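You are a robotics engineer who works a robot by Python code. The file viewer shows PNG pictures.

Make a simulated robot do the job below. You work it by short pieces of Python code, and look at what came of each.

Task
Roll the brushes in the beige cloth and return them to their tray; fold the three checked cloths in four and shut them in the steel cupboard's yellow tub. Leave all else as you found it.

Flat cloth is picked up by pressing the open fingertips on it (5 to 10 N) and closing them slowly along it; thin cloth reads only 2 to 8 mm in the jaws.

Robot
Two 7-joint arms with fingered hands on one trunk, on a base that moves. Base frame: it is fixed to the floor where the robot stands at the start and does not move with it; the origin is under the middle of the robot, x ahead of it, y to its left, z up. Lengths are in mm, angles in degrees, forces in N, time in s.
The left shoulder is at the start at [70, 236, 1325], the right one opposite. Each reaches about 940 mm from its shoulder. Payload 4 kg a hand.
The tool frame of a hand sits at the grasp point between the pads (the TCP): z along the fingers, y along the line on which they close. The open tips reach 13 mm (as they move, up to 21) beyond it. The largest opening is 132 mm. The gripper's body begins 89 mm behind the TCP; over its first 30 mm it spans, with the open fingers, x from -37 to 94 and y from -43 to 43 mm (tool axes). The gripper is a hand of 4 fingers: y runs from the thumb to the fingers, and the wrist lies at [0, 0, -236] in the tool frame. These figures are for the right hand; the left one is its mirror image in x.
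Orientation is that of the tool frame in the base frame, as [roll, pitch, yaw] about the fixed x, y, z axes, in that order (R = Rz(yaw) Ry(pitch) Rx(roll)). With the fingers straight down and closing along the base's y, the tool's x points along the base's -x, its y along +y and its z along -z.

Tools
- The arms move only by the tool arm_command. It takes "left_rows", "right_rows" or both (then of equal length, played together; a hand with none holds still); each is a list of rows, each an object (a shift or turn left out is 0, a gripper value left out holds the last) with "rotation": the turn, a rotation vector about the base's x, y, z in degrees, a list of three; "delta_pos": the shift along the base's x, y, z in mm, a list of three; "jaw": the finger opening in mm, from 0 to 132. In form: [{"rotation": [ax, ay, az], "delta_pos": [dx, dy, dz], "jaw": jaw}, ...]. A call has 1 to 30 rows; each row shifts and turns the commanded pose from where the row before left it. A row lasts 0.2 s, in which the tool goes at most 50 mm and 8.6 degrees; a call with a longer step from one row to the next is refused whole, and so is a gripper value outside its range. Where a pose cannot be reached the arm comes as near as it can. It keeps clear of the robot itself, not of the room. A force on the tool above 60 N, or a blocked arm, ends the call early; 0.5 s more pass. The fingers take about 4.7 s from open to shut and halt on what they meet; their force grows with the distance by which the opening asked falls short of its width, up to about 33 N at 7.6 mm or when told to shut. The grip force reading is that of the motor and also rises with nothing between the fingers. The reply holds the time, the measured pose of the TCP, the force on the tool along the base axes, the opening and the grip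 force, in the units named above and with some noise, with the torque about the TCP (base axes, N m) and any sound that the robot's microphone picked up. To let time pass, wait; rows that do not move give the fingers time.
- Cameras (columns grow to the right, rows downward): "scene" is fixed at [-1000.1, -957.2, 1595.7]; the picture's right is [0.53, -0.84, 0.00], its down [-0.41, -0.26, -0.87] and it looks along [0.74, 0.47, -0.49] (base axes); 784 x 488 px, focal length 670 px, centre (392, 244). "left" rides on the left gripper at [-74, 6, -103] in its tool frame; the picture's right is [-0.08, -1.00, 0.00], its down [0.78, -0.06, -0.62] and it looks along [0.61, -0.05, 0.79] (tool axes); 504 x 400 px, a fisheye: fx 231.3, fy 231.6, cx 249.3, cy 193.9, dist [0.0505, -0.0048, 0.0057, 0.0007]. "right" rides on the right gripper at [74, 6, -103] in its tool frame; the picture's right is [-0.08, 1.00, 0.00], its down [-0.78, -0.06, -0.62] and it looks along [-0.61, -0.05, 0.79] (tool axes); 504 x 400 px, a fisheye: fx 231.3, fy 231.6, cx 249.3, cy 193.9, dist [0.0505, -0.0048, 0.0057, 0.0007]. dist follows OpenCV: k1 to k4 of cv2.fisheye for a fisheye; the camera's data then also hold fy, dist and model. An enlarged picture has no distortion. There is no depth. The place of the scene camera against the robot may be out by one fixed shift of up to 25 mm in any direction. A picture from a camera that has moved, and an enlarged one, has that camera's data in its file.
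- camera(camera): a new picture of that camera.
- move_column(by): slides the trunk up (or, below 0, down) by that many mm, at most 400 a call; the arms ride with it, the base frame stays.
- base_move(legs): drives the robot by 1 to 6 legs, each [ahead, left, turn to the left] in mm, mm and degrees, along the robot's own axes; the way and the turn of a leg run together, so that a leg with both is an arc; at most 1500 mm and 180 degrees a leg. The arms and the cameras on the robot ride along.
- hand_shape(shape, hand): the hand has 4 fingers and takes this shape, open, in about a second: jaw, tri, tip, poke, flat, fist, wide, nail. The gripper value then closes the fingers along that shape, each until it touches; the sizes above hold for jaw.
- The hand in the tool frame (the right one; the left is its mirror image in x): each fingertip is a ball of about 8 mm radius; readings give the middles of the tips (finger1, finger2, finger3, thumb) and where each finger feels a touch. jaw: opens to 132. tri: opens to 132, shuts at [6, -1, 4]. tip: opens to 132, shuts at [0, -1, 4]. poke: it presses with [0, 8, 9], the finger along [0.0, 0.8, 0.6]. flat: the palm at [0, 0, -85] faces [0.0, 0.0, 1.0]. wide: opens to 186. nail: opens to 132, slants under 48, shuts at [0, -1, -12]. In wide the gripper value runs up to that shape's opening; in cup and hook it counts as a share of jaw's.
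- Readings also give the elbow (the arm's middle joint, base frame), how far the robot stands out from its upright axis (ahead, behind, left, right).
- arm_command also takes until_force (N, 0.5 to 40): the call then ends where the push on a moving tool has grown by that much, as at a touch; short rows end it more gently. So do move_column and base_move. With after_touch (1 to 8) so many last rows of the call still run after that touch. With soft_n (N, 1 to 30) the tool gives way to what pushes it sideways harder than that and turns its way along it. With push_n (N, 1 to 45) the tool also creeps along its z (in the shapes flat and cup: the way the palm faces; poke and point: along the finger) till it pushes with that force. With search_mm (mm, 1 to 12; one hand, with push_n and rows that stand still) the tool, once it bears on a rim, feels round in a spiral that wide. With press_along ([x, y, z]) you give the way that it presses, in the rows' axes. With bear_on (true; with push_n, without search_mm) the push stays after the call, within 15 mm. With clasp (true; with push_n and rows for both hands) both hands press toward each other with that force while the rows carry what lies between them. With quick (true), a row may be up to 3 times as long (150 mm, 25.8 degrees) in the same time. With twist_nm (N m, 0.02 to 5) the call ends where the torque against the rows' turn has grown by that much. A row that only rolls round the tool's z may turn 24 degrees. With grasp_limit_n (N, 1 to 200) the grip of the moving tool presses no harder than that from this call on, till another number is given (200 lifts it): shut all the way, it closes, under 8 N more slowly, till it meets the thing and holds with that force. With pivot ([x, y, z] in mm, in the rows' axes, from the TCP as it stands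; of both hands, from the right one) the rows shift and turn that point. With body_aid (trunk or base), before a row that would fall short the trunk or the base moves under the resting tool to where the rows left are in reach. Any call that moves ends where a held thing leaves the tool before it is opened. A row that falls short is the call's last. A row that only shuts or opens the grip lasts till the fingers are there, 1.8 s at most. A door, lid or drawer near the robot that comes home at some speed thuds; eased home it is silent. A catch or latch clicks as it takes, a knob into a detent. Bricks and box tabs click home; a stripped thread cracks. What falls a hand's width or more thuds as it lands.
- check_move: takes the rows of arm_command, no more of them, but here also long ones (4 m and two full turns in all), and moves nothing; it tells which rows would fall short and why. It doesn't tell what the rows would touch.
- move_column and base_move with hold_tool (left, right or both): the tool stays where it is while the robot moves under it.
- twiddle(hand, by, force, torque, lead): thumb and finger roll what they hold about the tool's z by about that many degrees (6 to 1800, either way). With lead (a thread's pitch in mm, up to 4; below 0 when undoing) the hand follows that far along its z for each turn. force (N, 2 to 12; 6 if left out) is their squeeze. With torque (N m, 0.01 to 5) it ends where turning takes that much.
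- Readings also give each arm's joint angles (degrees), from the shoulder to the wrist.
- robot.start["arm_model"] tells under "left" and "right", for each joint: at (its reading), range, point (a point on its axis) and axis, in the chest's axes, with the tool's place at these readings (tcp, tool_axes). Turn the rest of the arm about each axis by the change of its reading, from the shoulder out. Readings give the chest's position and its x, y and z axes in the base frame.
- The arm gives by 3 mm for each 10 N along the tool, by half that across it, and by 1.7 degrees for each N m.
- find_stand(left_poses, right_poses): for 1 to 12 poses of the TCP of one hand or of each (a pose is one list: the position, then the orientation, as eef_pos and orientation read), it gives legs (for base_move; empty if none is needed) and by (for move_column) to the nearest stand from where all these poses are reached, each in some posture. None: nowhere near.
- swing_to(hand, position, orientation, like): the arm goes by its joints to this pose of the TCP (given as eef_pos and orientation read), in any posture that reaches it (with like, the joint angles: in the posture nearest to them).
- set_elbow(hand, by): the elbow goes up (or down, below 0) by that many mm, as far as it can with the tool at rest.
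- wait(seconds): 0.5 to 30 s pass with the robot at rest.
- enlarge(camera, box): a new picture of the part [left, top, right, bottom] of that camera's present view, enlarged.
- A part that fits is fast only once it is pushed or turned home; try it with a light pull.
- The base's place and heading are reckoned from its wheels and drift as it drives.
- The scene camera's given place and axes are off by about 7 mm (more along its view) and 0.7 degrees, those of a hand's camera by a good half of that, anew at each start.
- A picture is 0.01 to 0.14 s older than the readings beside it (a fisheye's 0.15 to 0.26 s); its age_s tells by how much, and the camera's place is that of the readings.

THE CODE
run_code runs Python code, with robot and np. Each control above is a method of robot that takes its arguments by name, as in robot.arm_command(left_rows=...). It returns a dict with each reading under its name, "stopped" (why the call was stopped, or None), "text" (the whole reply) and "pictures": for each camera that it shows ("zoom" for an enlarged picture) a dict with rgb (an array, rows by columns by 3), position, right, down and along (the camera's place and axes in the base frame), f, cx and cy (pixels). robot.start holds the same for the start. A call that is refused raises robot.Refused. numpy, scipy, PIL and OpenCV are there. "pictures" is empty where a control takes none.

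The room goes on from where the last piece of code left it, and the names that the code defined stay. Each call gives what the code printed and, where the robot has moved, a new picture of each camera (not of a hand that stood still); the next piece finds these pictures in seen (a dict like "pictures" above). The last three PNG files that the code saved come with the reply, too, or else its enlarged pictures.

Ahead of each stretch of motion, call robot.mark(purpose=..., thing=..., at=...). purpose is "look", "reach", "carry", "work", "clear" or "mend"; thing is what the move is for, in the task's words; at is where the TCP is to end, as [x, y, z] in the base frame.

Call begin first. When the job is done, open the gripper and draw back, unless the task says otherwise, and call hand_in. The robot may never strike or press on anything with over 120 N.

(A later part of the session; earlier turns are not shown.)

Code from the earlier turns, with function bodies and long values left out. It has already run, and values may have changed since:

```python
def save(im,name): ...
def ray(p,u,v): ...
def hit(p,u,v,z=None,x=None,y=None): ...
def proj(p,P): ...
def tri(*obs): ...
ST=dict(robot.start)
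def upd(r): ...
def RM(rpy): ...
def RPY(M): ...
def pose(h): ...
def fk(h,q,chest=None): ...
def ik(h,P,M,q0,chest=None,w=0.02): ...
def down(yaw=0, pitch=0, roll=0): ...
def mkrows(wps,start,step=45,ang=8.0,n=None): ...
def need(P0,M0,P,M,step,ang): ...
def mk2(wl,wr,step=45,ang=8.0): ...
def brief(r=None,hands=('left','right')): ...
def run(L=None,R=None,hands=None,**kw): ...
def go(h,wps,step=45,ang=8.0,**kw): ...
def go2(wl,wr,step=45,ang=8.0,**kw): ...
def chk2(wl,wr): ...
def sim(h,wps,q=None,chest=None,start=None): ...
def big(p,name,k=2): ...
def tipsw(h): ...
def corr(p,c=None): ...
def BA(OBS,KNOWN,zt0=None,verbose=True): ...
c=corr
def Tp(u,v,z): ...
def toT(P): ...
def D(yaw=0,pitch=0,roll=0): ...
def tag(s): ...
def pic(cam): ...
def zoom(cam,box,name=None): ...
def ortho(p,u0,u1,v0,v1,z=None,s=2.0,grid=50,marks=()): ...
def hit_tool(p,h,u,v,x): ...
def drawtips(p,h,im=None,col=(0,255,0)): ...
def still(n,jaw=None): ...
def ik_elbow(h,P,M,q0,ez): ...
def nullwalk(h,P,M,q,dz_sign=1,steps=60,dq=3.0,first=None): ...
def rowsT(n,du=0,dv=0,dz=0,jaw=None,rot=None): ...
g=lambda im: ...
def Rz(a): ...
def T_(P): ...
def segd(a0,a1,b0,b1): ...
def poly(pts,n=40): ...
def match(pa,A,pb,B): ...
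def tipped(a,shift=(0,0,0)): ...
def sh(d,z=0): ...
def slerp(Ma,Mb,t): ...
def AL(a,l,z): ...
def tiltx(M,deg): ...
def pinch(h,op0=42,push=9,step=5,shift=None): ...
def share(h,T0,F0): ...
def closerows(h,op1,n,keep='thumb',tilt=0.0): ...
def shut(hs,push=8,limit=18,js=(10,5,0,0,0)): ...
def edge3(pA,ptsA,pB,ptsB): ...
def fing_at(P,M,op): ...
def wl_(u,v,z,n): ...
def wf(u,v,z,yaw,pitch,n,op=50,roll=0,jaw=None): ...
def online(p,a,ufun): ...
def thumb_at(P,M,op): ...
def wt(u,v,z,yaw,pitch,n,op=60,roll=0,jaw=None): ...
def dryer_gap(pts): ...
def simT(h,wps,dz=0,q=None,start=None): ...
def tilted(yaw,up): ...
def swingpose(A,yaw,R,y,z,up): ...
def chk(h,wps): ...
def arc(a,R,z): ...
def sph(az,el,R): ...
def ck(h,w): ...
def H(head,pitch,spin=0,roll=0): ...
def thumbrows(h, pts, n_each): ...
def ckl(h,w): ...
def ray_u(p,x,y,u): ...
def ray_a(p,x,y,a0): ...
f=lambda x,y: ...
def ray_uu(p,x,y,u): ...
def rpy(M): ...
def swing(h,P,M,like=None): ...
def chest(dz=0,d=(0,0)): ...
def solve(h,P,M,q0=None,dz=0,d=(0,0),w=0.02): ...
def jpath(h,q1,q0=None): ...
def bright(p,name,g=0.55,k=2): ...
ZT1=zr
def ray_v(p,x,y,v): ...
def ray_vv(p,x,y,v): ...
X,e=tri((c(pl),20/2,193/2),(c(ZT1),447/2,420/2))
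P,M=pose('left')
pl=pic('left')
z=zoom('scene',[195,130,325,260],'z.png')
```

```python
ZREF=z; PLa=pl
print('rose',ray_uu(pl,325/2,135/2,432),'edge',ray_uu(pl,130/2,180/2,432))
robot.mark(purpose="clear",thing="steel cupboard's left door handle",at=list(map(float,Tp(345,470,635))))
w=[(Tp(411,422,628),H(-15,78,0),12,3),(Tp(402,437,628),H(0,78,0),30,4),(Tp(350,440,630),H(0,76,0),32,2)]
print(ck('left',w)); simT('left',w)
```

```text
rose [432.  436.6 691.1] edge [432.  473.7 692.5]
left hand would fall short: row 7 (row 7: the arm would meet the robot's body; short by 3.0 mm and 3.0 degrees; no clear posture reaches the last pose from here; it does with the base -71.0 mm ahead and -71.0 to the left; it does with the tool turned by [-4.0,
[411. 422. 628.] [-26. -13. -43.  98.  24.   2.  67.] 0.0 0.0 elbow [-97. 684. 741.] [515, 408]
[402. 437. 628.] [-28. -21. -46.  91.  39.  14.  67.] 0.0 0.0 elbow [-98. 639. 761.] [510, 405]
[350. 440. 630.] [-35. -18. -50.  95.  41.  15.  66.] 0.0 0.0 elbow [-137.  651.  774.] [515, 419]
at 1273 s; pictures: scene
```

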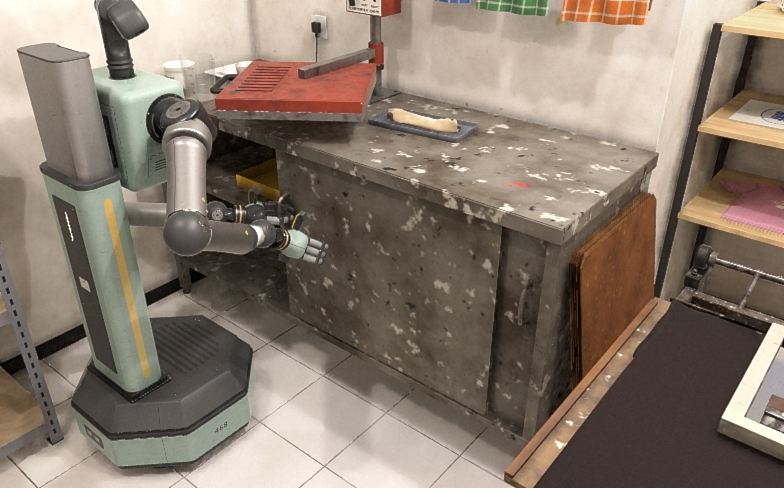

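```python
Mh=H(-28,78,0)
w=[(Tp(407,418,628),Mh,16,3),(Tp(400,431,628),Mh,30,4),(Tp(358,453,630),Mh,32,3),(Tp(345,560,650),H(-18,72,0),32,3)]
print(ck('left',w)); simT('left',w)
r=go('left',w)
PLb=pic('left'); bright(PLb,'l.png',0.6)
z=zoom('scene',[195,130,325,260],'z.png'); bright(z,'z.png',0.6,1)
```

```text
every row is in reach
[407. 418. 628.] [-23.  -4. -42. 103.  12.  -7.  73.] 0.0 0.0 elbow [-83. 738. 723.] [516, 418]
[400. 431. 628.] [-24.  -2. -41. 105.  12.  -7.  73.] 0.0 0.0 elbow [-91. 750. 724.] [516, 425]
[358. 453. 630.] [-30.   2. -42. 111.  12.  -5.  73.] 0.0 0.0 elbow [-127.  776.  738.] [516, 447]
[345. 560. 650.] [-40.   7. -37. 126.  18. -12.  72.] 0.0 0.0 elbow [-176.  805.  768.] [516, 457]
l p [407.6, 513.4, 650.5] o [-179.6, 72.3, 155.6] F [-0.1, -0.4, 0.0] op 32.5 g 0.1 q [-41, 6, -36, 126, 18, -11, 72]
  > left joints allow a turn about the tool's z of: [260.0, -80.0]
  > stops so far: 2, the hardest at 64 N
at 1276 s; pictures: scene, left, l.png, z.png
```

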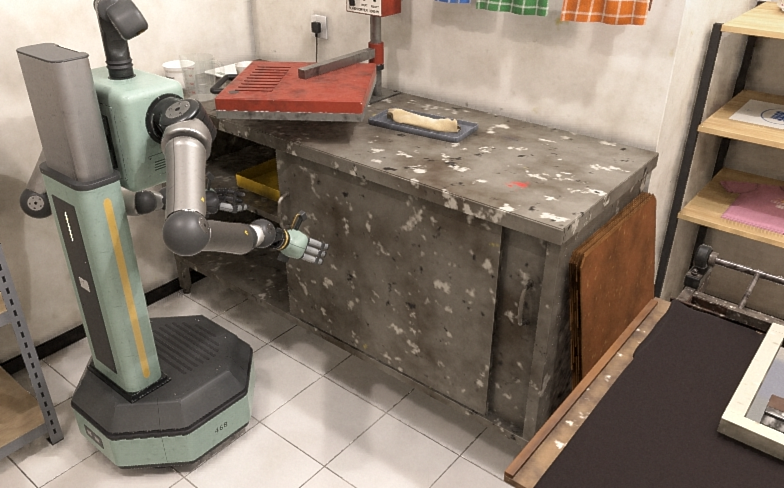

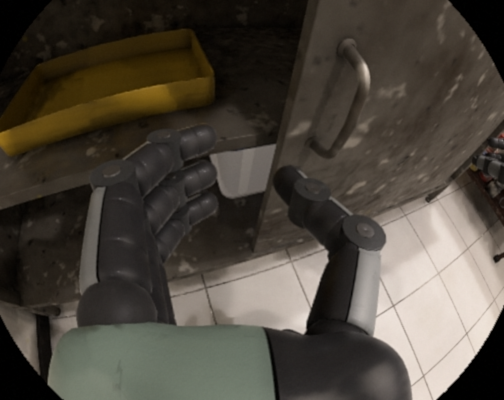

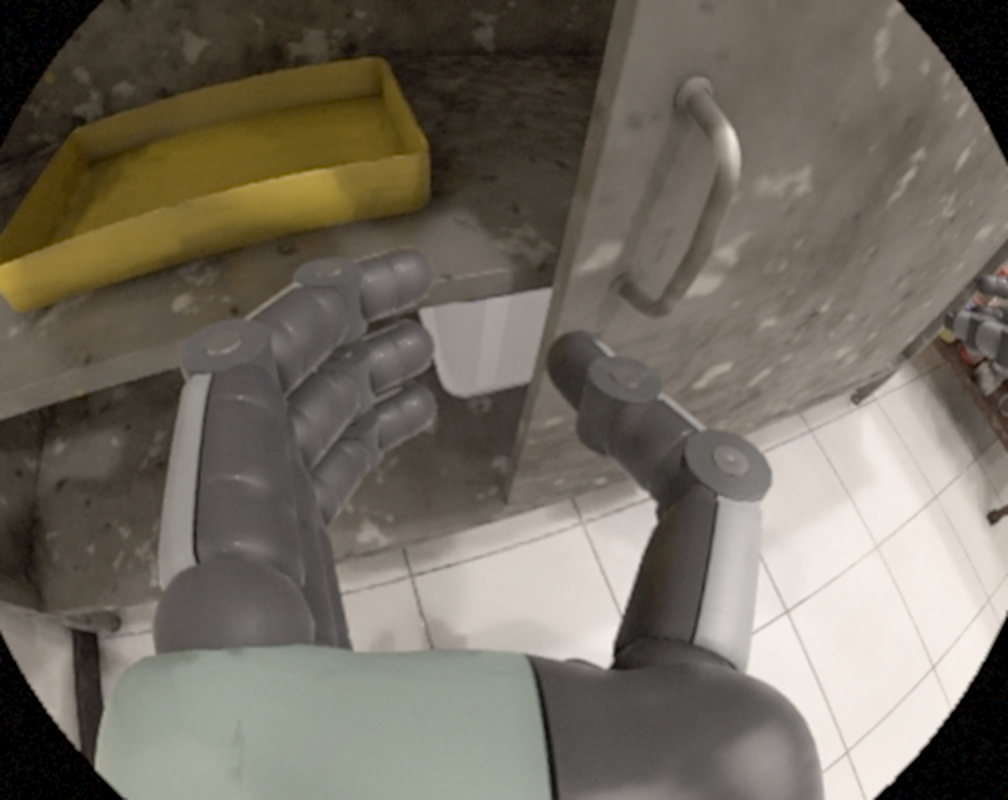

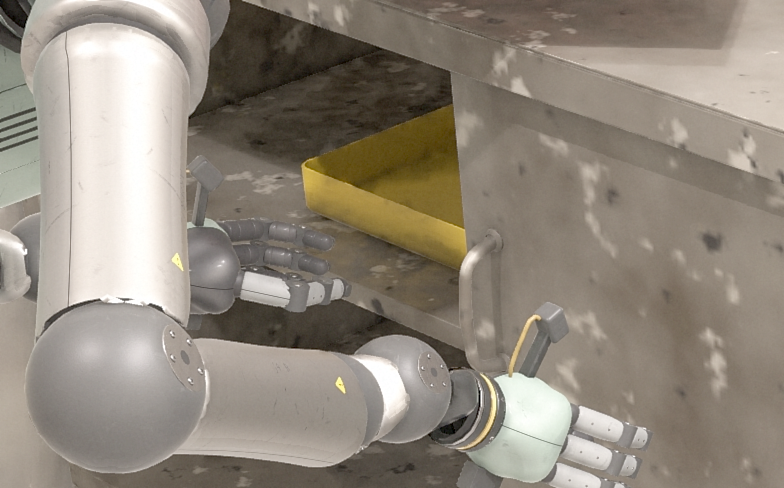

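```python
zt=zoom('left',[0,10,230,170],'zt.png'); bright(zt,'zt.png',0.55,2); ZT2=zt
print(zt['rgb'].shape)
X,e=tri((c(PLb),420/2,152/2),(c(PLa),137/2,280/2)); print('NR top',T_(X),e)
X,e=tri((c(PLb),420/2,152/2),(c(ZT1),268/2,733/2)); print('NR top',T_(X),e)
X,e=tri((c(PLb),383/2,58/2),(c(ZT1),617/2,308/2)); print('FR top',T_(X),e)
X,e=tri((c(PLb),75/2,130/2),(c(ZT1),447/2,420/2)); print('FL top',T_(X),e)
X,e=tri((c(PLb),20/2,312/2),(c(z),312,207)); print('NL bottom',T_(X),e)
X,e=tri((c(PLb),693/2,97/2),(c(PLa),325/2,135/2)); print('rose',T_(X),e)
```

```text
(504, 504, 3)
NR top [600.  537.6 578.6] [0.6, 0.6]
NR top [567.5 542.2 593.5] [2.7, 2.7]
FR top [810.2 544.9 593.2] [0.1, 0.1]
FL top [807.3 903.  591.1] [0.8, 0.8]
NL bottom [ 715.  1044.   446.1] [9.1, 9.1]
rose [448.6 434.  685.5] [0.1, 0.1]
at 1276 s; pictures: zt.png
```

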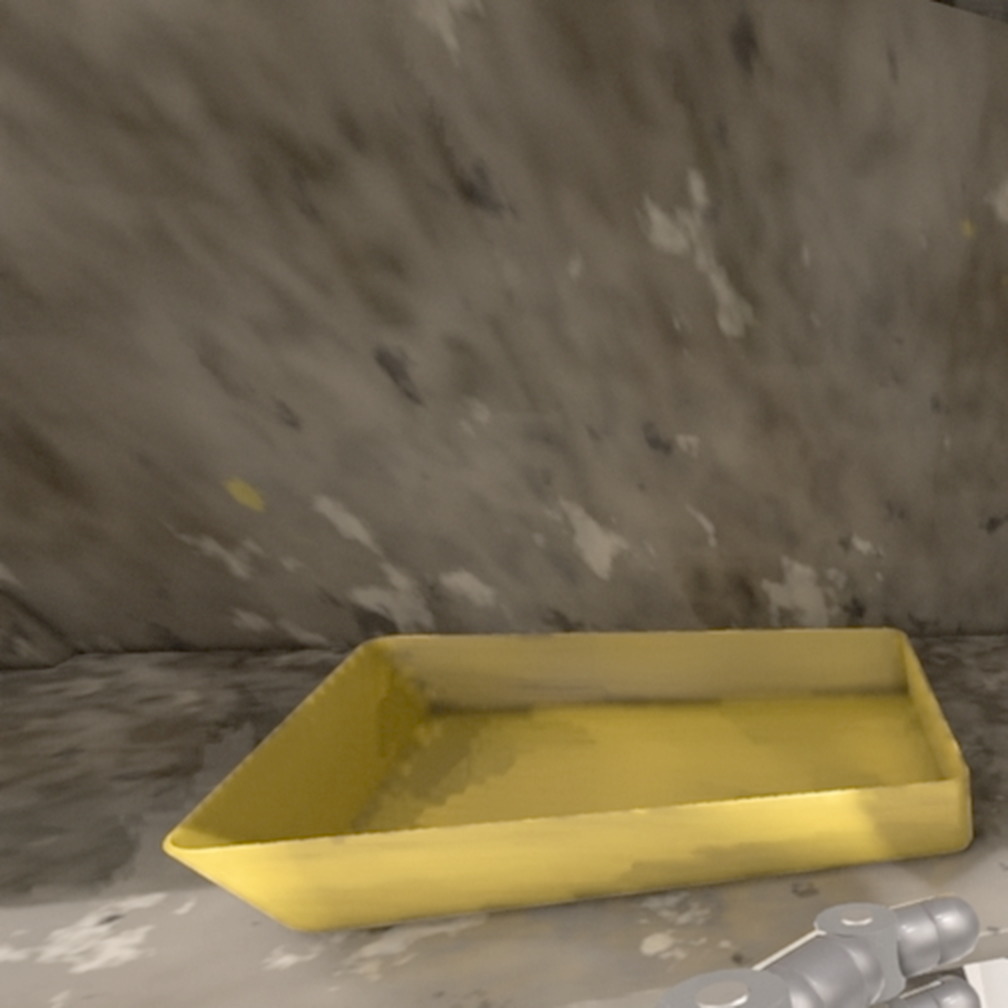

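```python
top=[T_(hit(c(zt),x/2,y/2,z=592)) for x,y in [(165,847),(968,775),(903,630),(375,638)]]; print(top)
print('front rim',[T_(hit(c(zt),x/2,y/2,z=592)) for x,y in [(200,846),(550,818),(940,783)]])
print('right rim',[T_(hit(c(zt),x/2,y/2,z=592)) for x,y in [(960,755),(935,695),(912,645)]])
print('left rim',[T_(hit(c(zt),x/2,y/2,z=592)) for x,y in [(185,820),(270,733),(355,650)]])
uf=T_(hit(c(zt),550/2,818/2,z=592))[0]
print('front bottom',[ray_uu(zt,x/2,y/2,uf) for x,y in [(320,930),(600,900),(940,856)]])
print('shelf front',[T_(hit(c(PLb),x/2,y/2,z=545)) for x,y in [(10,392),(470,272)]])
print('ceiling/rail', [ray_uu(z,x,y,uu) for uu in (445,470) for x,y in [(452,72),(300,18)]], 'top underside front',[ray_uu(z,x,y,408) for x,y in [(452,72),(300,18)]])
```

```text
[array([564.7, 893.8, 592. ]), array([577.5, 534.8, 592. ]), array([818.1, 543.4, 592. ]), array([807.3, 901.9, 592. ])]
front rim [array([563.4, 881.7, 592. ]), array([564.7, 750.2, 592. ]), array([570.8, 553.1, 592. ])]
right rim [array([602.1, 535.1, 592. ]), array([689.8, 536.8, 592. ]), array([784.6, 540.4, 592. ])]
left rim [array([586.1, 897.1, 592. ]), array([670.2, 901.6, 592. ]), array([786.2, 905.5, 592. ])]
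front bottom [array([564.7, 885.6, 542. ]), array([564.7, 757.9, 541.7]), array([564.7, 558.8, 547. ])]
shelf front [array([476.3, 863.3, 545. ]), array([493.1, 523.6, 545. ])]
ceiling/rail [array([445. , 466.3, 838.2]), array([445. , 662.4, 840. ]), array([470. , 495.6, 823.5]), array([470. , 695.5, 825.3])] top underside front [array([408. , 422.9, 860. ]), array([408. , 613.5, 861.8])]
at 1276 s; pictures: none, as the robot has not moved
```

```python
robot.mark(purpose="reach",thing="yellow tub",at=list(map(float,Tp(688,901,576))))
MTL=H(0,45,0); MTR=H(-6,45,180)
wl=[(Tp(315,750,640),H(0,52,0),30,6)]
wr=[(Tp(315,405,640),H(-6,52,180),30,6)]
print(chk2(wl,wr)['text'][:30]); simT('left',wl); simT('right',wr)
r=go2(wl,wr)
r=upd(robot.base_move(legs=[[52,147,0]])); brief(r)
print([l for l in r['text'].split('\n') if l.startswith(('stands','robot x','chest'))],T_(np.array(ST['chest position'])))
print(T_(pose('left')[0]),T_(pose('right')[0]))
wl=[(Tp(560,899,635),MTL,26,6),(Tp(688,901,622),MTL,26,3),(Tp(688,901,576),MTL,26,3)]
wr=[(Tp(560,548,635),MTR,26,6),(Tp(692,537,622),MTR,26,3),(Tp(692,537,576),MTR,26,3)]
print(chk2(wl,wr)['text'][:30]); simT('left',wl); simT('right',wr)
```

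```text
every row is in reach
left fingertips at the last pose, as now bent (base frame): [[424.0, 729.0, 655.0], [410.0, 731.0, 637.0], [396.0, 733.0, 619.0], [403.0, 682.0, 638.0]]
right fingertips at the last pose, as now bent (base frame): [[375.0, 337.0, 655.0], [361.0, 340.0, 637.0], [347.0, 343.0, 619.0], [371.0, 390.0, 638.0]]
every row is in reach
left fin
[315. 750. 640.] [-47.  15. -23. 142.  31. -38.  80.] 1.7 0.1 elbow [-204.  861.  799.] [516, 502]
[315. 405. 640.] [-50.  -5. -30. 140.  40. -28.  60.] 0.1 0.0 elbow [-209.  360.  808.] [297, 331]
l p [402.6, 707.9, 639.4] o [-179.7, 51.6, 173.3] F [-0.4, -0.4, 0.4] op 29.2 g 0.1 q [-49, 12, -20, 143, 27, -38, 80]
r p [361.7, 365.4, 641.1] o [179.7, -51.9, -13.0] F [0.0, 0.1, 0.3] op 29.2 g 0.0 q [-48, -2, -34, 140, 46, -28, 60]
  > left joints allow a turn about the tool's z of: [250.0, -90.0]
  > right joints allow a turn about the tool's z of: [0.0, -230.0]
  > stops so far: 2, the hardest at 64 N
l p [467.9, 847.0, 639.8] o [-179.8, 51.7, 173.5] F [-0.3, -0.3, 0.5] op 29.2 g 0.1 q [-49, 12, -20, 143, 27, -38, 80]
r p [427.0, 504.7, 641.0] o [179.4, -51.9, -12.6] F [-0.1, 0.2, -0.1] op 29.2 g 0.1 q [-48, -2, -34, 140, 46, -28, 60]
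  > stops so far: 2, the hardest at 64 N
['robot x, y, heading: [95.6, 688.6, -5.3]', 'stands out: [390.0, 290.0, 370.0, 300.0]', 'chest position: [95.7, 689.8, 1049.4]', 'chest axes: [[0.9957, -0.0928, 0.0002], [0.0928, 0.9957, -0.0009], [-0.0001, 0.0009, 1.0]]'] [  12.1  696.3 1049.4]
[362.8 897.1 639.8] [363.3 552.3 641. ]
every row is in reach
left fingertips at the last pose, as now bent (base frame): [[815.0, 832.0, 588.0], [798.0, 834.0, 573.0], [782.0, 836.0, 556.0], [791.0, 788.0, 574.0]]
right fingertips at the last pose, as now bent (base frame): [[766.0, 423.0, 588.0], [751.0, 428.0, 572.0], [734.0, 430.0, 556.0], [759.0, 473.0, 574.0]]
every row is in reach
left fin
[560. 899. 635.] [ -8.   6. -14. 120.  17. -66.  86.] 0.0 0.0 elbow [ 56. 962. 702.] [620, 585]
[688. 901. 622.] [ 11.  -1.  -8.  96.   8. -62.  88.] 0.0 0.0 elbow [170. 928. 714.] [614, 612]
[688. 901. 576.] [ 10.  -1.  -7.  90.   7. -55.  88.] 0.0 0.0 elbow [163. 925. 712.] [614, 626]
[560. 548. 635.] [ -7. -14. -17. 118.  54. -55.  46.] 0.0 0.0 elbow [ 72. 559. 715.] [261, 317]
[692. 537. 622.] [ 12. -16.  -4.  94.  38. -54.  58.] 0.0 0.0 elbow [184. 564. 730.] [257, 340]
[692. 537. 576.] [ 10. -17.  -1.  88.  30. -48.  63.] 0.0 0.0 elbow [175. 567. 729.] [258, 362]
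at 1279 s; pictures: scene, right, left
```

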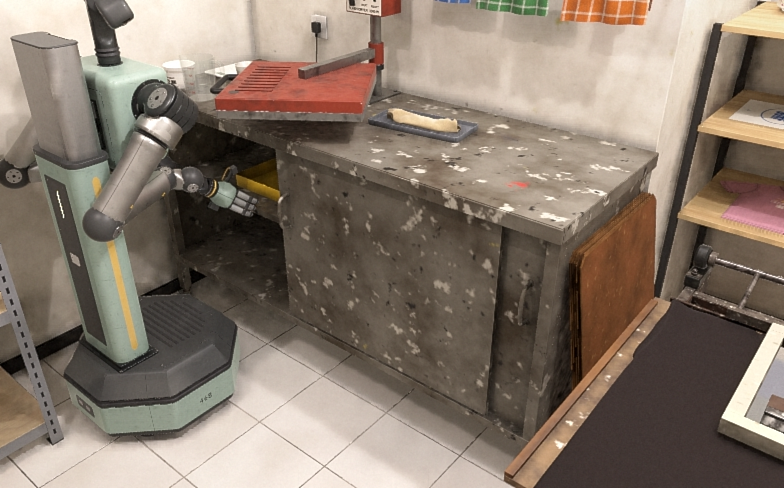

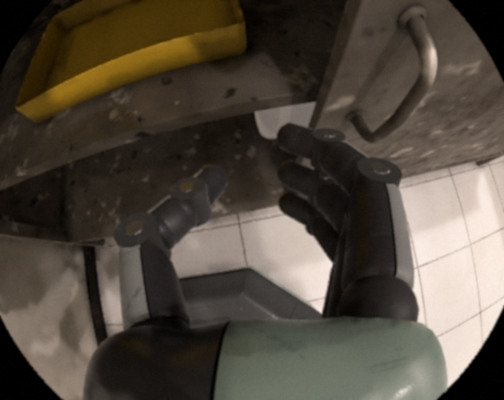

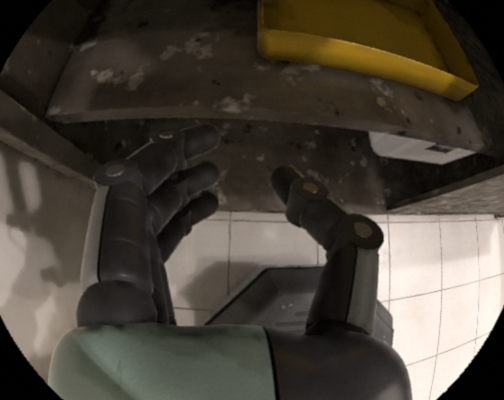

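```python
PL1=pic('left'); PR1=pic('right')
r=upd(robot.move_column(by=90))
wl=[(Tp(440,898,665),MTL,26,3),(Tp(560,900,640),MTL,26,3),(Tp(680,901,628),MTL,26,3)]
wr=[(Tp(440,556,665),MTR,26,3),(Tp(560,548,640),MTR,26,3),(Tp(684,538,628),MTR,26,3)]
t=chk2(wl,wr)['text']; print(t[:30]); simT('left',wl); simT('right',wr)
if t.count('every row')==2:
    r=go2(wl,wr)
    print(T_(np.array(ST['right_elbow'])))
    pl=pic('left'); pr=pic('right')
    bright(pl,'l.png',0.55); bright(pr,'r.png',0.55)
```

```text
right hand would fall short: row 1, 2, 3 (row 1: the arm would meet the robot's body; short by 9.0 mm and 1.0 degrees; another posture of the arm reaches the last pose; with body_aid the robot looks for a place from which the rows are in reach)
left fingertips at the last pose, as now bent (base frame): [[807.0, 832.0, 640.0], [790.0, 835.0, 624.0], [774.0, 836.0, 608.0], [783.0, 788.0, 626.0]]
right fingertips at the last pose, as now bent (base frame): [[759.0, 425.0, 640.0], [743.0, 429.0, 624.0], [727.0, 432.0, 608.0], [752.0, 475.0, 625.0]]
right hand would fall short: r
[440. 898. 665.] [-18.  24. -35. 139.  55. -66.  73.] 0.1 0.0 elbow [  -3. 1058.  737.] [620, 572]
[560. 900. 640.] [ -8.   6. -14. 120.  16. -67.  88.] 0.0 0.0 elbow [ 56. 965. 707.] [620, 583]
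[680. 901. 628.] [ 10.  -0.  -8.  98.   8. -63.  88.] 0.0 0.0 elbow [164. 932. 717.] [615, 609]
[440. 556. 665.] [-28. -20. -27. 137.  60. -46.  32.] 0.1 0.0 elbow [-45. 591. 758.] [261, 298]
[560. 548. 640.] [ -8. -20. -14. 118.  52. -53.  42.] 0.0 0.0 elbow [ 68. 588. 729.] [261, 313]
[684. 538. 628.] [ 11. -19.  -2.  96.  40. -53.  52.] 0.0 0.0 elbow [178. 583. 739.] [258, 338]
at 1280 s; pictures: scene, right, left
```

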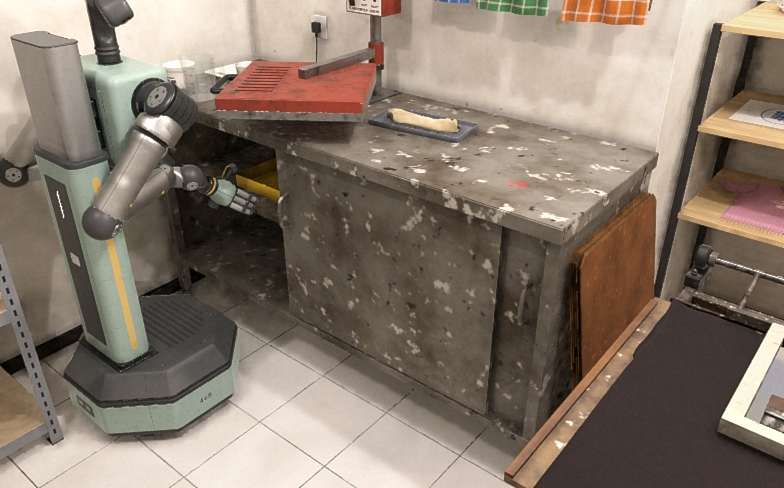

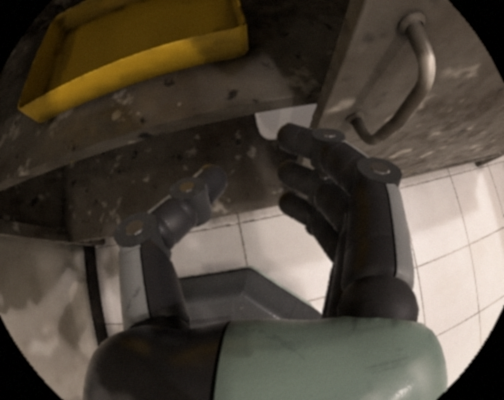

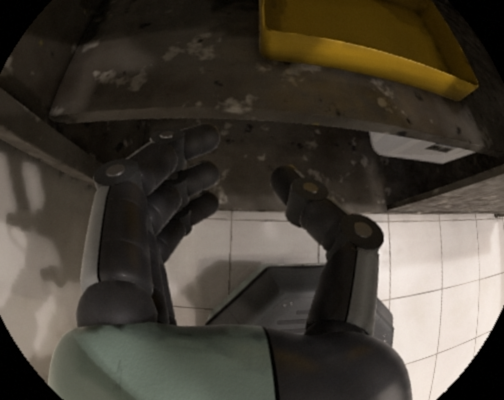

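```python
import time
print({k:v for k,v in ST.items() if k not in ('pictures','text')})
print(ST.get('text'))
ps=pic('scene'); save(ps['rgb'],'s.png') if False else None
import inspect
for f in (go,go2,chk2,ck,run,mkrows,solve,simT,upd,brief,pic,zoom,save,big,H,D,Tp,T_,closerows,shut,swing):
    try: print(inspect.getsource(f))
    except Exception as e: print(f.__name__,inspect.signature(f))
```

```text
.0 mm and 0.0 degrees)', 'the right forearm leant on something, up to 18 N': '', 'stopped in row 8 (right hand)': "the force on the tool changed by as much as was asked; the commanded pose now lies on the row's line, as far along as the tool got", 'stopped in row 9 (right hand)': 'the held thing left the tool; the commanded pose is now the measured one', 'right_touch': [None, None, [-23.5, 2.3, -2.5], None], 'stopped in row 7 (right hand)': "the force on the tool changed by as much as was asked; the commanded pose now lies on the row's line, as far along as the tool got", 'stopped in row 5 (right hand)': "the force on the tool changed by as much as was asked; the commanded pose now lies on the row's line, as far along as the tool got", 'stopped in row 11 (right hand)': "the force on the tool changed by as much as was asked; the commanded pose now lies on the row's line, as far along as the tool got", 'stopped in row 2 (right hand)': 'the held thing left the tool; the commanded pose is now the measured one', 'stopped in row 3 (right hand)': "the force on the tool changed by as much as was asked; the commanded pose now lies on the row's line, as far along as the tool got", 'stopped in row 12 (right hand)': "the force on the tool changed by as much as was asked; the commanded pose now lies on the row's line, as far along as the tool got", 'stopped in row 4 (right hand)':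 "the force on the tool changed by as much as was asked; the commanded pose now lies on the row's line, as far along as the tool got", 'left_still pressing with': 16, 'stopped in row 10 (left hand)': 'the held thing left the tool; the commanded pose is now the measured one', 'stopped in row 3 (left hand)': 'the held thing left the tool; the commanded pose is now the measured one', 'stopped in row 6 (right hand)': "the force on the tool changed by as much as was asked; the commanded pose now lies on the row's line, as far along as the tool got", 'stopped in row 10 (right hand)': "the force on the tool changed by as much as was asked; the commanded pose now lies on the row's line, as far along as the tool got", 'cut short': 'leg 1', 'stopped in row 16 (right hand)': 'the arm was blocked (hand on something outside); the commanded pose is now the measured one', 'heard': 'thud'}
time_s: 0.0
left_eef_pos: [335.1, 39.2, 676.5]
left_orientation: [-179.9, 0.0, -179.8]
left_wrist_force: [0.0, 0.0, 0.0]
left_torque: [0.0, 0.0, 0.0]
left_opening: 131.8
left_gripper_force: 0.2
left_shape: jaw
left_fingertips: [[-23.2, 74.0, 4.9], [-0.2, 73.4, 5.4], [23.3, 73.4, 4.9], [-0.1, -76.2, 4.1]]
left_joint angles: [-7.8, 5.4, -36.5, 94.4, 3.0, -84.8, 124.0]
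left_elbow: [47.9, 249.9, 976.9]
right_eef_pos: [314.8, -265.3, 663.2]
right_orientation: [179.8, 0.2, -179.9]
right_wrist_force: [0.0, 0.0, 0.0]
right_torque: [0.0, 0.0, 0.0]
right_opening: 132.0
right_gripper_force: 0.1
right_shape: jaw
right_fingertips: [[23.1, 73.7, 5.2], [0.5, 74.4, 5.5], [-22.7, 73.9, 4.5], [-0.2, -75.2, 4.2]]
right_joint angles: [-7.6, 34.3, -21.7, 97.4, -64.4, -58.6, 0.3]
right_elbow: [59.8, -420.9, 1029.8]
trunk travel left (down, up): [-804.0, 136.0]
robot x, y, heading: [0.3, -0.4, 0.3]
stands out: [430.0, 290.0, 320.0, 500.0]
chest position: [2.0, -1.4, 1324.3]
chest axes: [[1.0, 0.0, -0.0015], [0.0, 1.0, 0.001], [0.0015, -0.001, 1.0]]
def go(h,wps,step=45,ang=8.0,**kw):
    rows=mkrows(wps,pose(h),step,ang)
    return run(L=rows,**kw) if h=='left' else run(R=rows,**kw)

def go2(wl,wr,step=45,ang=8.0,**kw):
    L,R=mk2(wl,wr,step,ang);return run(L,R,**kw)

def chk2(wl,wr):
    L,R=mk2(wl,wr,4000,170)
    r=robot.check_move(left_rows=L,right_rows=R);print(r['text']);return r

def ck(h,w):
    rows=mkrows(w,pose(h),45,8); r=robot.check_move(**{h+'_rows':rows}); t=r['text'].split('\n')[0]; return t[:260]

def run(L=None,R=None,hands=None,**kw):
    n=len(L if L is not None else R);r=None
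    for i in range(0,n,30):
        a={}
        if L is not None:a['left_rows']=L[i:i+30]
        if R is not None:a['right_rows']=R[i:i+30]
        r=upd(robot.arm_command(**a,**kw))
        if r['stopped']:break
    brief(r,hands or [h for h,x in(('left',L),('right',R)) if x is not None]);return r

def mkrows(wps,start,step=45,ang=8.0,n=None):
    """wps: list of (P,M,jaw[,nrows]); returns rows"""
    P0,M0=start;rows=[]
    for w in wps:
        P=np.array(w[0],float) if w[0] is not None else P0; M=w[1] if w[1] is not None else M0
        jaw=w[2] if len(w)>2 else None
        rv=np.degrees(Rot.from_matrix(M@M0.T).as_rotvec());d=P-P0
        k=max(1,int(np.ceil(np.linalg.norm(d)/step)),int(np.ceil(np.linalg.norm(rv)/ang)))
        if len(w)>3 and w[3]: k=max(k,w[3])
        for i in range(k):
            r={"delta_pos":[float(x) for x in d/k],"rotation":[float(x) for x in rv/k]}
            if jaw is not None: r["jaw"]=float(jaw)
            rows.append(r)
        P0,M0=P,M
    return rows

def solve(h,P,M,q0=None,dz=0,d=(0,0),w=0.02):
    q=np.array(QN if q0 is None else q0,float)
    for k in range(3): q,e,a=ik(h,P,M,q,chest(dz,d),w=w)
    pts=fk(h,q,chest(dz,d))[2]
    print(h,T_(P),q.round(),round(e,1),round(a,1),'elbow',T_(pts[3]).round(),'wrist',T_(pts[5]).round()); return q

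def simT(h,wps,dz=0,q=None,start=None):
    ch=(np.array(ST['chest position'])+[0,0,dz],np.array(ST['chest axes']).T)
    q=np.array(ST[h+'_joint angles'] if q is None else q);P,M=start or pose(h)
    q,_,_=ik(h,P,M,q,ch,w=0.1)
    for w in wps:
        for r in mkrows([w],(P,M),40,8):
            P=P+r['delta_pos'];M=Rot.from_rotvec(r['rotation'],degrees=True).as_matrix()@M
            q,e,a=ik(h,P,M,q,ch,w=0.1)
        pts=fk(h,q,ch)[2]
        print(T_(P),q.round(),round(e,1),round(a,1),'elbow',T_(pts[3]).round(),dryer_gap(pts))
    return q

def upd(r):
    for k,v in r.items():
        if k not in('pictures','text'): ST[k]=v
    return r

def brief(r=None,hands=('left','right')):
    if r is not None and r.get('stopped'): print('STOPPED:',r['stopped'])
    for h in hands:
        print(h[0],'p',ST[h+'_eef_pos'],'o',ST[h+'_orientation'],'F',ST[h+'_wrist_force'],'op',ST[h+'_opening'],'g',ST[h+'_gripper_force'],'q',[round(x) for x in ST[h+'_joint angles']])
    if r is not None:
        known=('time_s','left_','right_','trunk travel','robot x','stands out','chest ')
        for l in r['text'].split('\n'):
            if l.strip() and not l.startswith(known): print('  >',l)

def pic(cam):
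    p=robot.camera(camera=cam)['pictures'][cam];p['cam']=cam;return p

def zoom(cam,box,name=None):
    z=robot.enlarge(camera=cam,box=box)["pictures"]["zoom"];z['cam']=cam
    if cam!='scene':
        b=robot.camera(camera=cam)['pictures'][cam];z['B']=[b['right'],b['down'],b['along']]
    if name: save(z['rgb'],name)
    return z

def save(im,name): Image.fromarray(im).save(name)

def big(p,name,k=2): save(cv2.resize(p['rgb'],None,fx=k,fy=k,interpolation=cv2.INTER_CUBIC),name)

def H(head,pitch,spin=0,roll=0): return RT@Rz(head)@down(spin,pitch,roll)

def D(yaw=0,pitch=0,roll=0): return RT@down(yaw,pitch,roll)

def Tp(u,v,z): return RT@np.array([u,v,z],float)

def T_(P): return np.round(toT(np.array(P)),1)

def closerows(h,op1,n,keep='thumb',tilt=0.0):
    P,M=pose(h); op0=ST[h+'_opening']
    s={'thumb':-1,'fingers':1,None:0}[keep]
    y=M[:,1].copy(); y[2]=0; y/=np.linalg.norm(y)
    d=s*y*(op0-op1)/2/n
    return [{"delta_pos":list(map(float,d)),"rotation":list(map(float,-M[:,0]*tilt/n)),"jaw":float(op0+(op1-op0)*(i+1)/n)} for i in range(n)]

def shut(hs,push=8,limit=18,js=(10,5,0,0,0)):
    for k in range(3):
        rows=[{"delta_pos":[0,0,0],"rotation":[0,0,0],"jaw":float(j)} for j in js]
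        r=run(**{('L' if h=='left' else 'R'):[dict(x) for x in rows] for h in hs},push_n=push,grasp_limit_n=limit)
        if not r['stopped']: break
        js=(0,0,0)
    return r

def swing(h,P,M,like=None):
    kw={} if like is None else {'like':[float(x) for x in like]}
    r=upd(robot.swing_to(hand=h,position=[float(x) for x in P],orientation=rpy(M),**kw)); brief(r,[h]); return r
at 1280 s; pictures: none, as the robot has not moved
```

```python
for k in ['time_s','chest position','chest axes','trunk travel left (down, up)','robot x, y, heading','stands out','left_elbow','right_elbow','left_joint angles','right_joint angles','left_opening','right_opening']: print(k,ST[k])
print(T_(ST['chest position']),T_(pose('left')[0]),T_(pose('right')[0]),T_(ST['left_elbow']),T_(ST['right_elbow']))
ps=pic('scene');pl=pic('left');pr=pic('right')
big(ps,'s.png',2);big(pl,'l.png');big(pr,'r.png')
for j in robot.start['arm_model']['right']['joints'] if 'joints' in robot.start['arm_model']['right'] else robot.start['arm_model']['right']: print(j)
```

```text
time_s 1279.9
chest position [95.7, 689.5, 1053.6]
chest axes [[0.9957, -0.0928, 0.0003], [0.0928, 0.9957, -0.0005], [-0.0003, 0.0005, 1.0]]
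trunk travel left (down, up) [-533.0, 407.0]
robot x, y, heading [95.7, 688.7, -5.3]
stands out [390.0, 290.0, 370.0, 300.0]
left_elbow [-44.0, 1000.1, 807.0]
right_elbow [-91.0, 499.1, 801.1]
left_joint angles [-48.9, 12.0, -20.1, 143.4, 27.1, -38.7, 79.4]
right_joint angles [-47.6, -1.9, -34.4, 140.4, 46.6, -28.4, 59.1]
left_opening 29.2
right_opening 29.2
[  12.2  696.  1053.6] [362.5 897.8 647.4] [362.8 552.7 648.3] [-163.8  987.6  807. ] [-150.3  484.6  801.1]
at
range
point
axis
slides
tcp
tool_axes
at 1280 s; pictures: s.png, l.png, r.png
```

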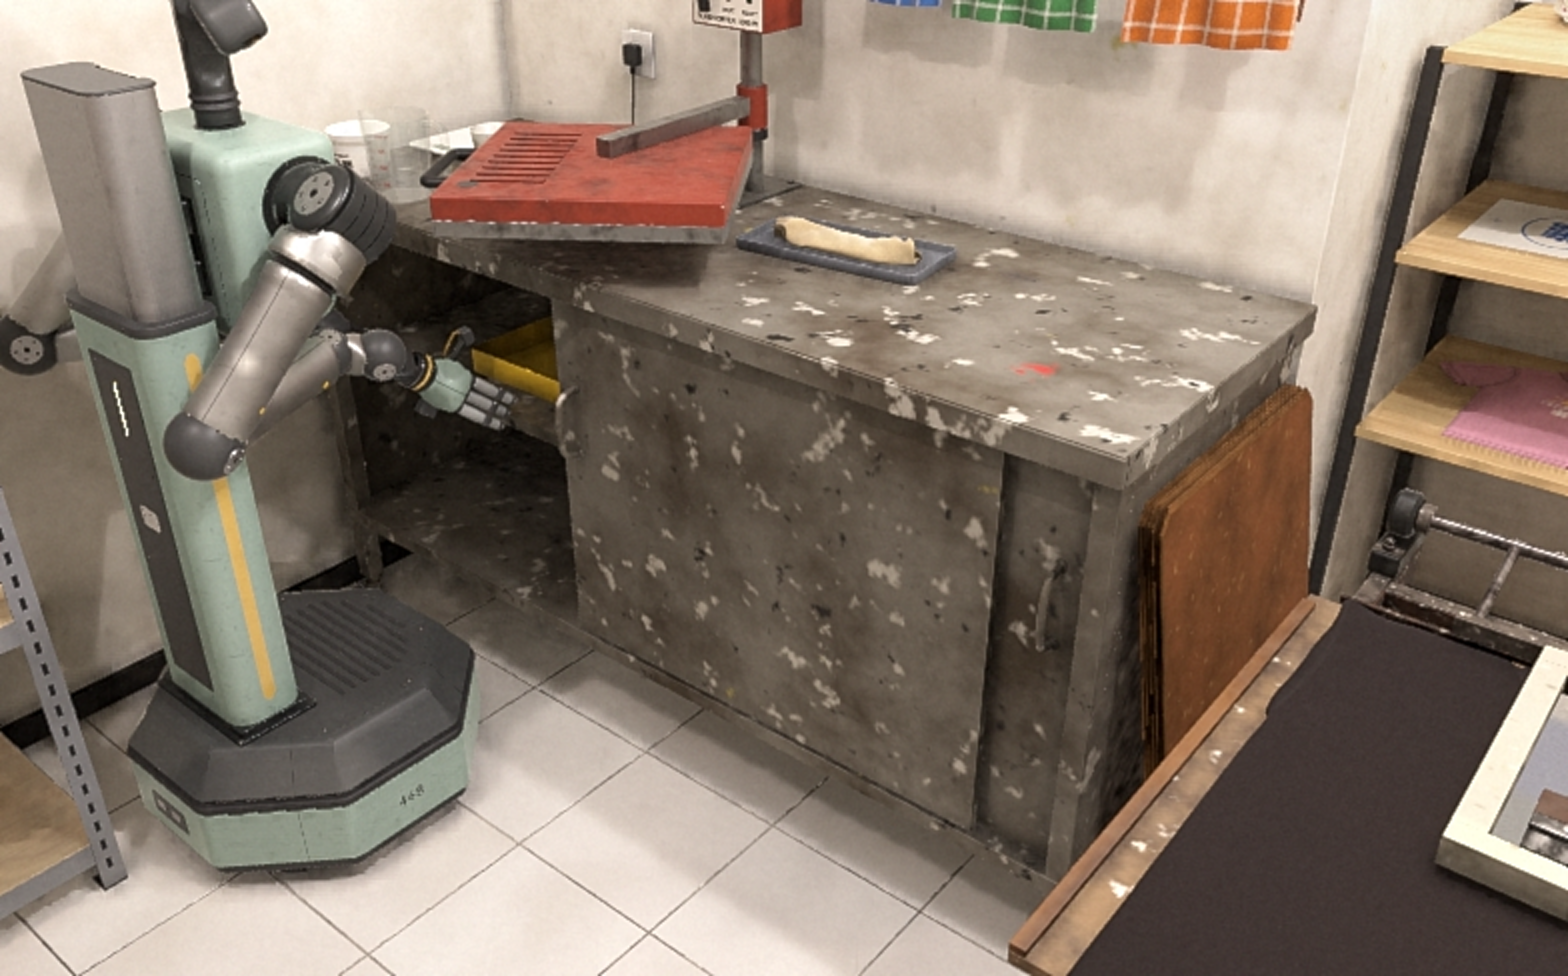

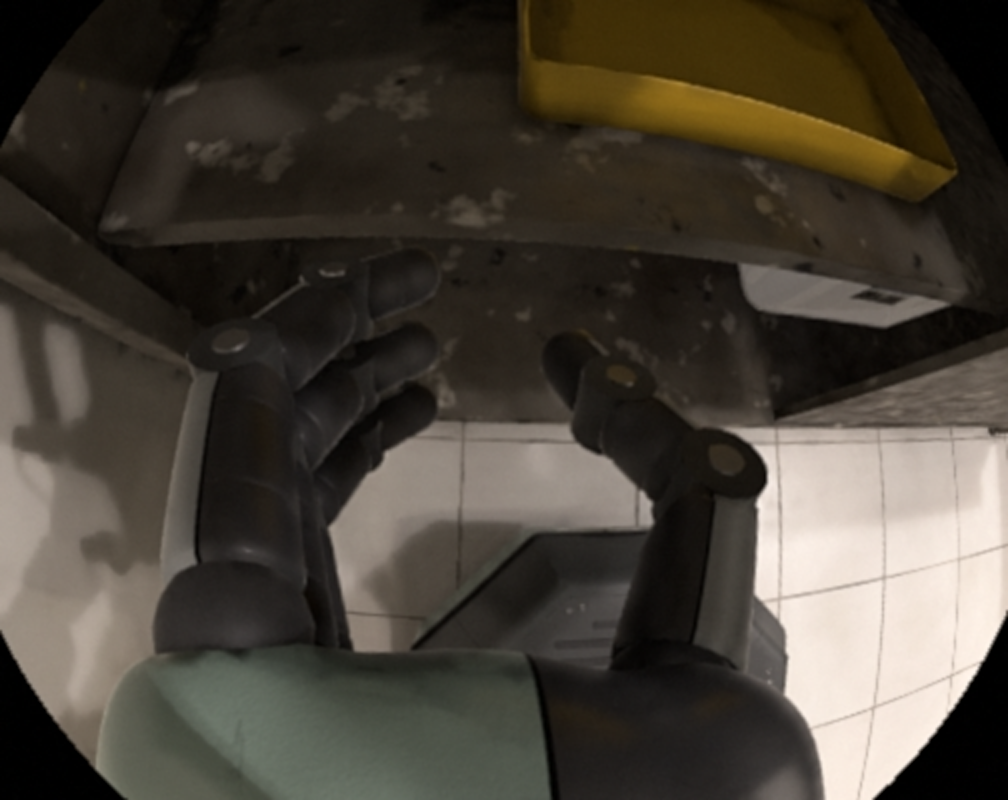

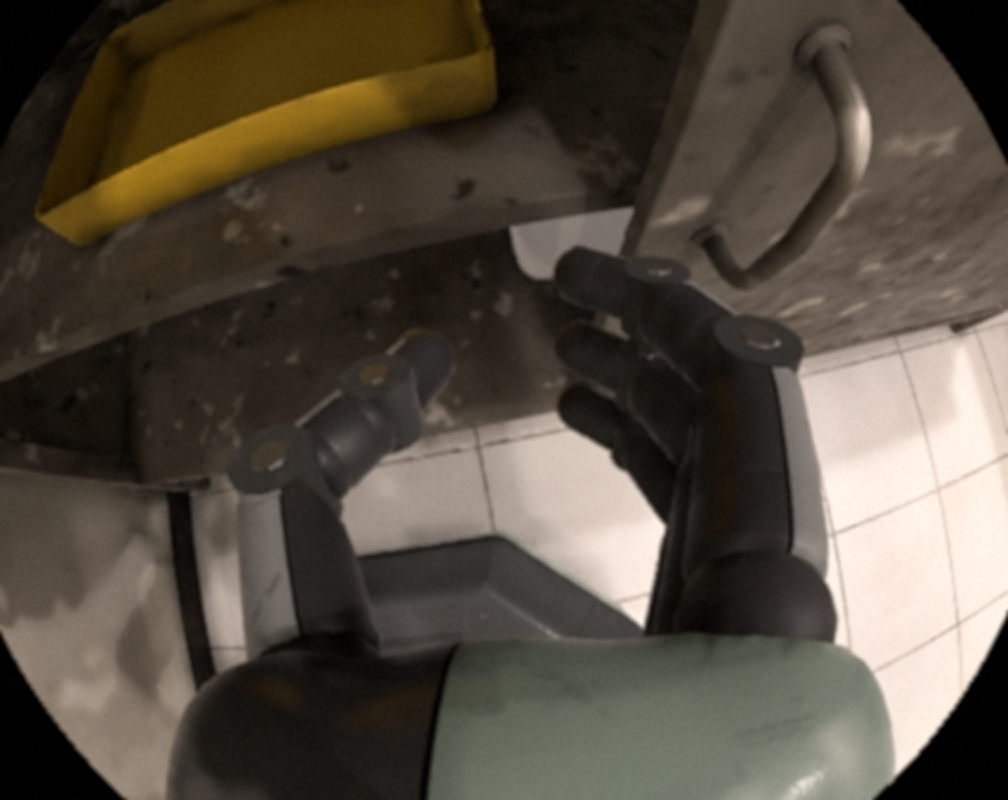

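```python
MTL=H(0,45,0);MTR=H(-6,45,180)
wl=[(Tp(560,899,640),MTL,26),(Tp(688,901,622),MTL,26),(Tp(688,901,576),MTL,26)]
wr=[(Tp(560,548,640),MTR,26),(Tp(692,537,622),MTR,26),(Tp(692,537,576),MTR,26)]
r=chk2(wl,wr)
simT('right',wr);simT('left',wl)
print(robot.start['arm_model']['right']['range'])
```

```text
every row is in reach
left fingertips at the last pose, as now bent (base frame): [[815.0, 832.0, 588.0], [798.0, 834.0, 572.0], [782.0, 836.0, 556.0], [791.0, 787.0, 574.0]]
right fingertips at the last pose, as now bent (base frame): [[766.0, 423.0, 588.0], [751.0, 428.0, 572.0], [735.0, 430.0, 556.0], [760.0, 473.0, 573.0]]
[560. 548. 640.] [ -7. -15. -17. 118.  55. -55.  46.] 0.0 0.0 elbow [ 72. 560. 719.] [261, 313]
[692. 537. 622.] [ 12. -16.  -4.  93.  37. -54.  58.] 0.0 0.0 elbow [183. 564. 734.] [256, 339]
[692. 537. 576.] [ 10. -17.  -0.  88.  29. -48.  63.] 0.0 0.0 elbow [174. 567. 733.] [257, 360]
[560. 899. 640.] [ -7.  10. -16. 120.  15. -67.  93.] 0.1 0.0 elbow [ 60. 985. 709.] [620, 582]
[688. 901. 622.] [ 11.   2. -10.  96.   5. -62.  94.] 0.0 0.0 elbow [171. 945. 719.] [617, 615]
[688. 901. 576.] [ 10.   2. -10.  90.   5. -54.  94.] 0.0 0.0 elbow [165. 944. 717.] [617, 630]
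[[-66.0, 170.0], [-23.0, 147.0], [-147.0, 147.0], [2.0, 144.0], [-84.0, 84.0], [-115.0, 115.0], [-172.0, 172.0]]
at 1280 s; pictures: scene
```

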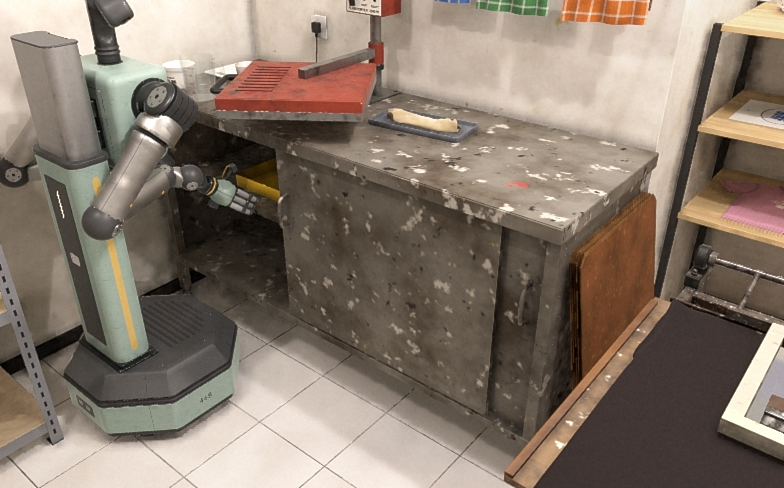

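```python
wl=[(Tp(470,899,634),H(0,38,0),28),(Tp(600,900,626),H(0,38,0),28),(Tp(688,901,622),H(0,43,0),28)]
wr=[(Tp(470,553,634),H(-7,38,180),28),(Tp(600,546,626),H(-7,38,180),28),(Tp(692,537,622),H(-6,43,180),28)]
r=chk2(wl,wr)
if r['text'].count('every row')>=1 and 'short' not in r['text']:
    robot.mark(purpose='reach',thing='yellow tub',at=[float(x) for x in Tp(688,901,576)])
    r=go2(wl,wr,step=30)
    print(T_(pose('left')[0]),T_(pose('right')[0]),T_(ST['chest position']))
```

```text
right hand would fall short: row 1 (row 1: the arm would meet the robot's body; short by 9.0 mm and 1.0 degrees; another posture of the arm reaches the last pose; with body_aid the robot looks for a place from which the rows are in reach)
left fingertips at the last pose, as now bent (base frame): [[815.0, 831.0, 633.0], [798.0, 834.0, 618.0], [781.0, 836.0, 602.0], [791.0, 787.0, 619.0]]
right fingertips at the last pose, as now bent (base frame): [[767.0, 423.0, 633.0], [751.0, 428.0, 618.0], [734.0, 430.0, 602.0], [760.0, 473.0, 619.0]]
at 1280 s; pictures: scene
```

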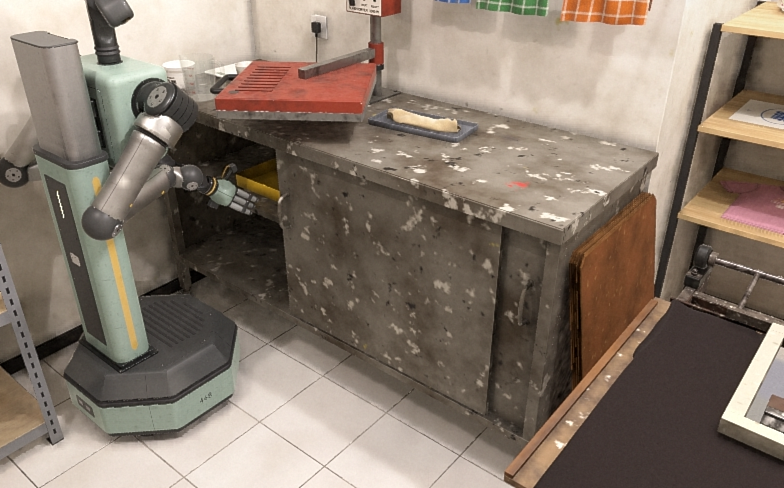

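```python
robot.mark(purpose='reach',thing='yellow tub',at=[float(x) for x in Tp(688,901,576)])
r=upd(robot.set_elbow(hand='right',by=40));brief(r,['right']);print(T_(ST['right_elbow']))
r=chk2(wl,wr)
if 'short' not in r['text']:
    r=go2(wl,wr,step=30)
    print(T_(pose('left')[0]),T_(pose('right')[0]),T_(ST['chest position']),T_(ST['right_elbow']))
```

```text
r p [426.6, 505.0, 647.8] o [179.5, -51.9, -12.6] F [0.0, -0.2, -0.4] op 29.2 g 0.2 q [-48, -2, -34, 140, 47, -28, 59]
  > right hand out of reach, approached as far as the arm can: row 1
  > stops so far: 3, the hardest at 64 N
[-150.3  484.6  801.1]
right hand would fall short: row 1 (row 1: the arm would meet the robot's body; short by 11.0 mm and 1.0 degrees; another posture of the arm reaches the last pose; with body_aid the robot looks for a place from which the rows are in reach)
left fingertips at the last pose, as now bent (base frame): [[815.0, 832.0, 634.0], [798.0, 834.0, 619.0], [781.0, 836.0, 603.0], [791.0, 787.0, 620.0]]
right fingertips at the last pose, as now bent (base frame): [[767.0, 423.0, 634.0], [751.0, 428.0, 618.0], [734.0, 431.0, 602.0], [760.0, 473.0, 620.0]]
at 1280 s; pictures: scene
```

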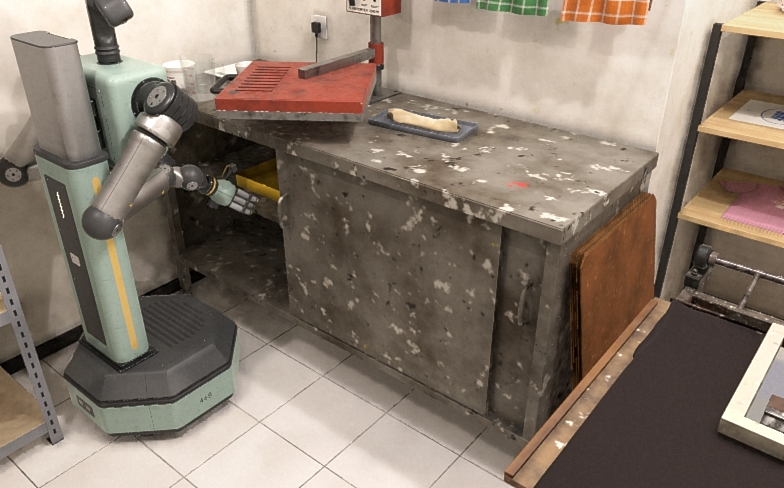

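```python
ok=None
for p1,u1,hd in [(47,480,-6),(50,470,-6),(50,480,-3),(47,500,0)]:
    wl=[(Tp(u1,899,630),H(0,p1,0),28),(Tp(580,900,624),H(0,40,0),28),(Tp(688,901,622),H(0,43,0),28)]
    wr=[(Tp(u1,551,630),H(hd,p1,180),28),(Tp(580,547,624),H(-5,40,180),28),(Tp(692,537,622),H(-6,43,180),28)]
    r=chk2(wl,wr)
    if 'short' not in r['text']: ok=(wl,wr);break
if ok:
    r=go2(wl,wr,step=30)
    print(T_(pose('left')[0]),T_(pose('right')[0]),T_(ST['chest position']),T_(ST['right_elbow']))
```

```text
every row is in reach
left fingertips at the last pose, as now bent (base frame): [[815.0, 832.0, 634.0], [798.0, 834.0, 619.0], [781.0, 836.0, 603.0], [791.0, 787.0, 620.0]]
right fingertips at the last pose, as now bent (base frame): [[767.0, 423.0, 634.0], [751.0, 428.0, 618.0], [734.0, 431.0, 602.0], [760.0, 473.0, 620.0]]
STOPPED: stopped in row 8 (right hand): the arm was blocked (arm near the robot's body); the commanded pose is now the measured one
l p [642.9, 826.6, 626.7] o [-179.7, 42.8, 173.2] F [0.3, -0.2, 0.6] op 28.0 g 0.1 q [-11, 4, -13, 122, 18, -67, 83]
r p [600.6, 478.9, 626.8] o [179.9, -42.6, -12.1] F [0.2, -0.3, -1.1] op 27.8 g 0.1 q [-9, -9, -22, 119, 59, -58, 48]
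  > left joints allow a turn about the tool's z of: [360.0, -30.0]
  > right joints allow a turn about the tool's z of: [0.0, -360.0]
  > stops so far: 4, the hardest at 64 N
  > stopped in row 8 (right hand): the arm was blocked (arm near the robot's body); the commanded pose is now the measured one
[538.9 897.8 626.7] [538.7 547.6 626.8] [  13.2  696.  1054.2] [ 64.3 526.5 713.1]
at 1282 s; pictures: scene, right, left
```

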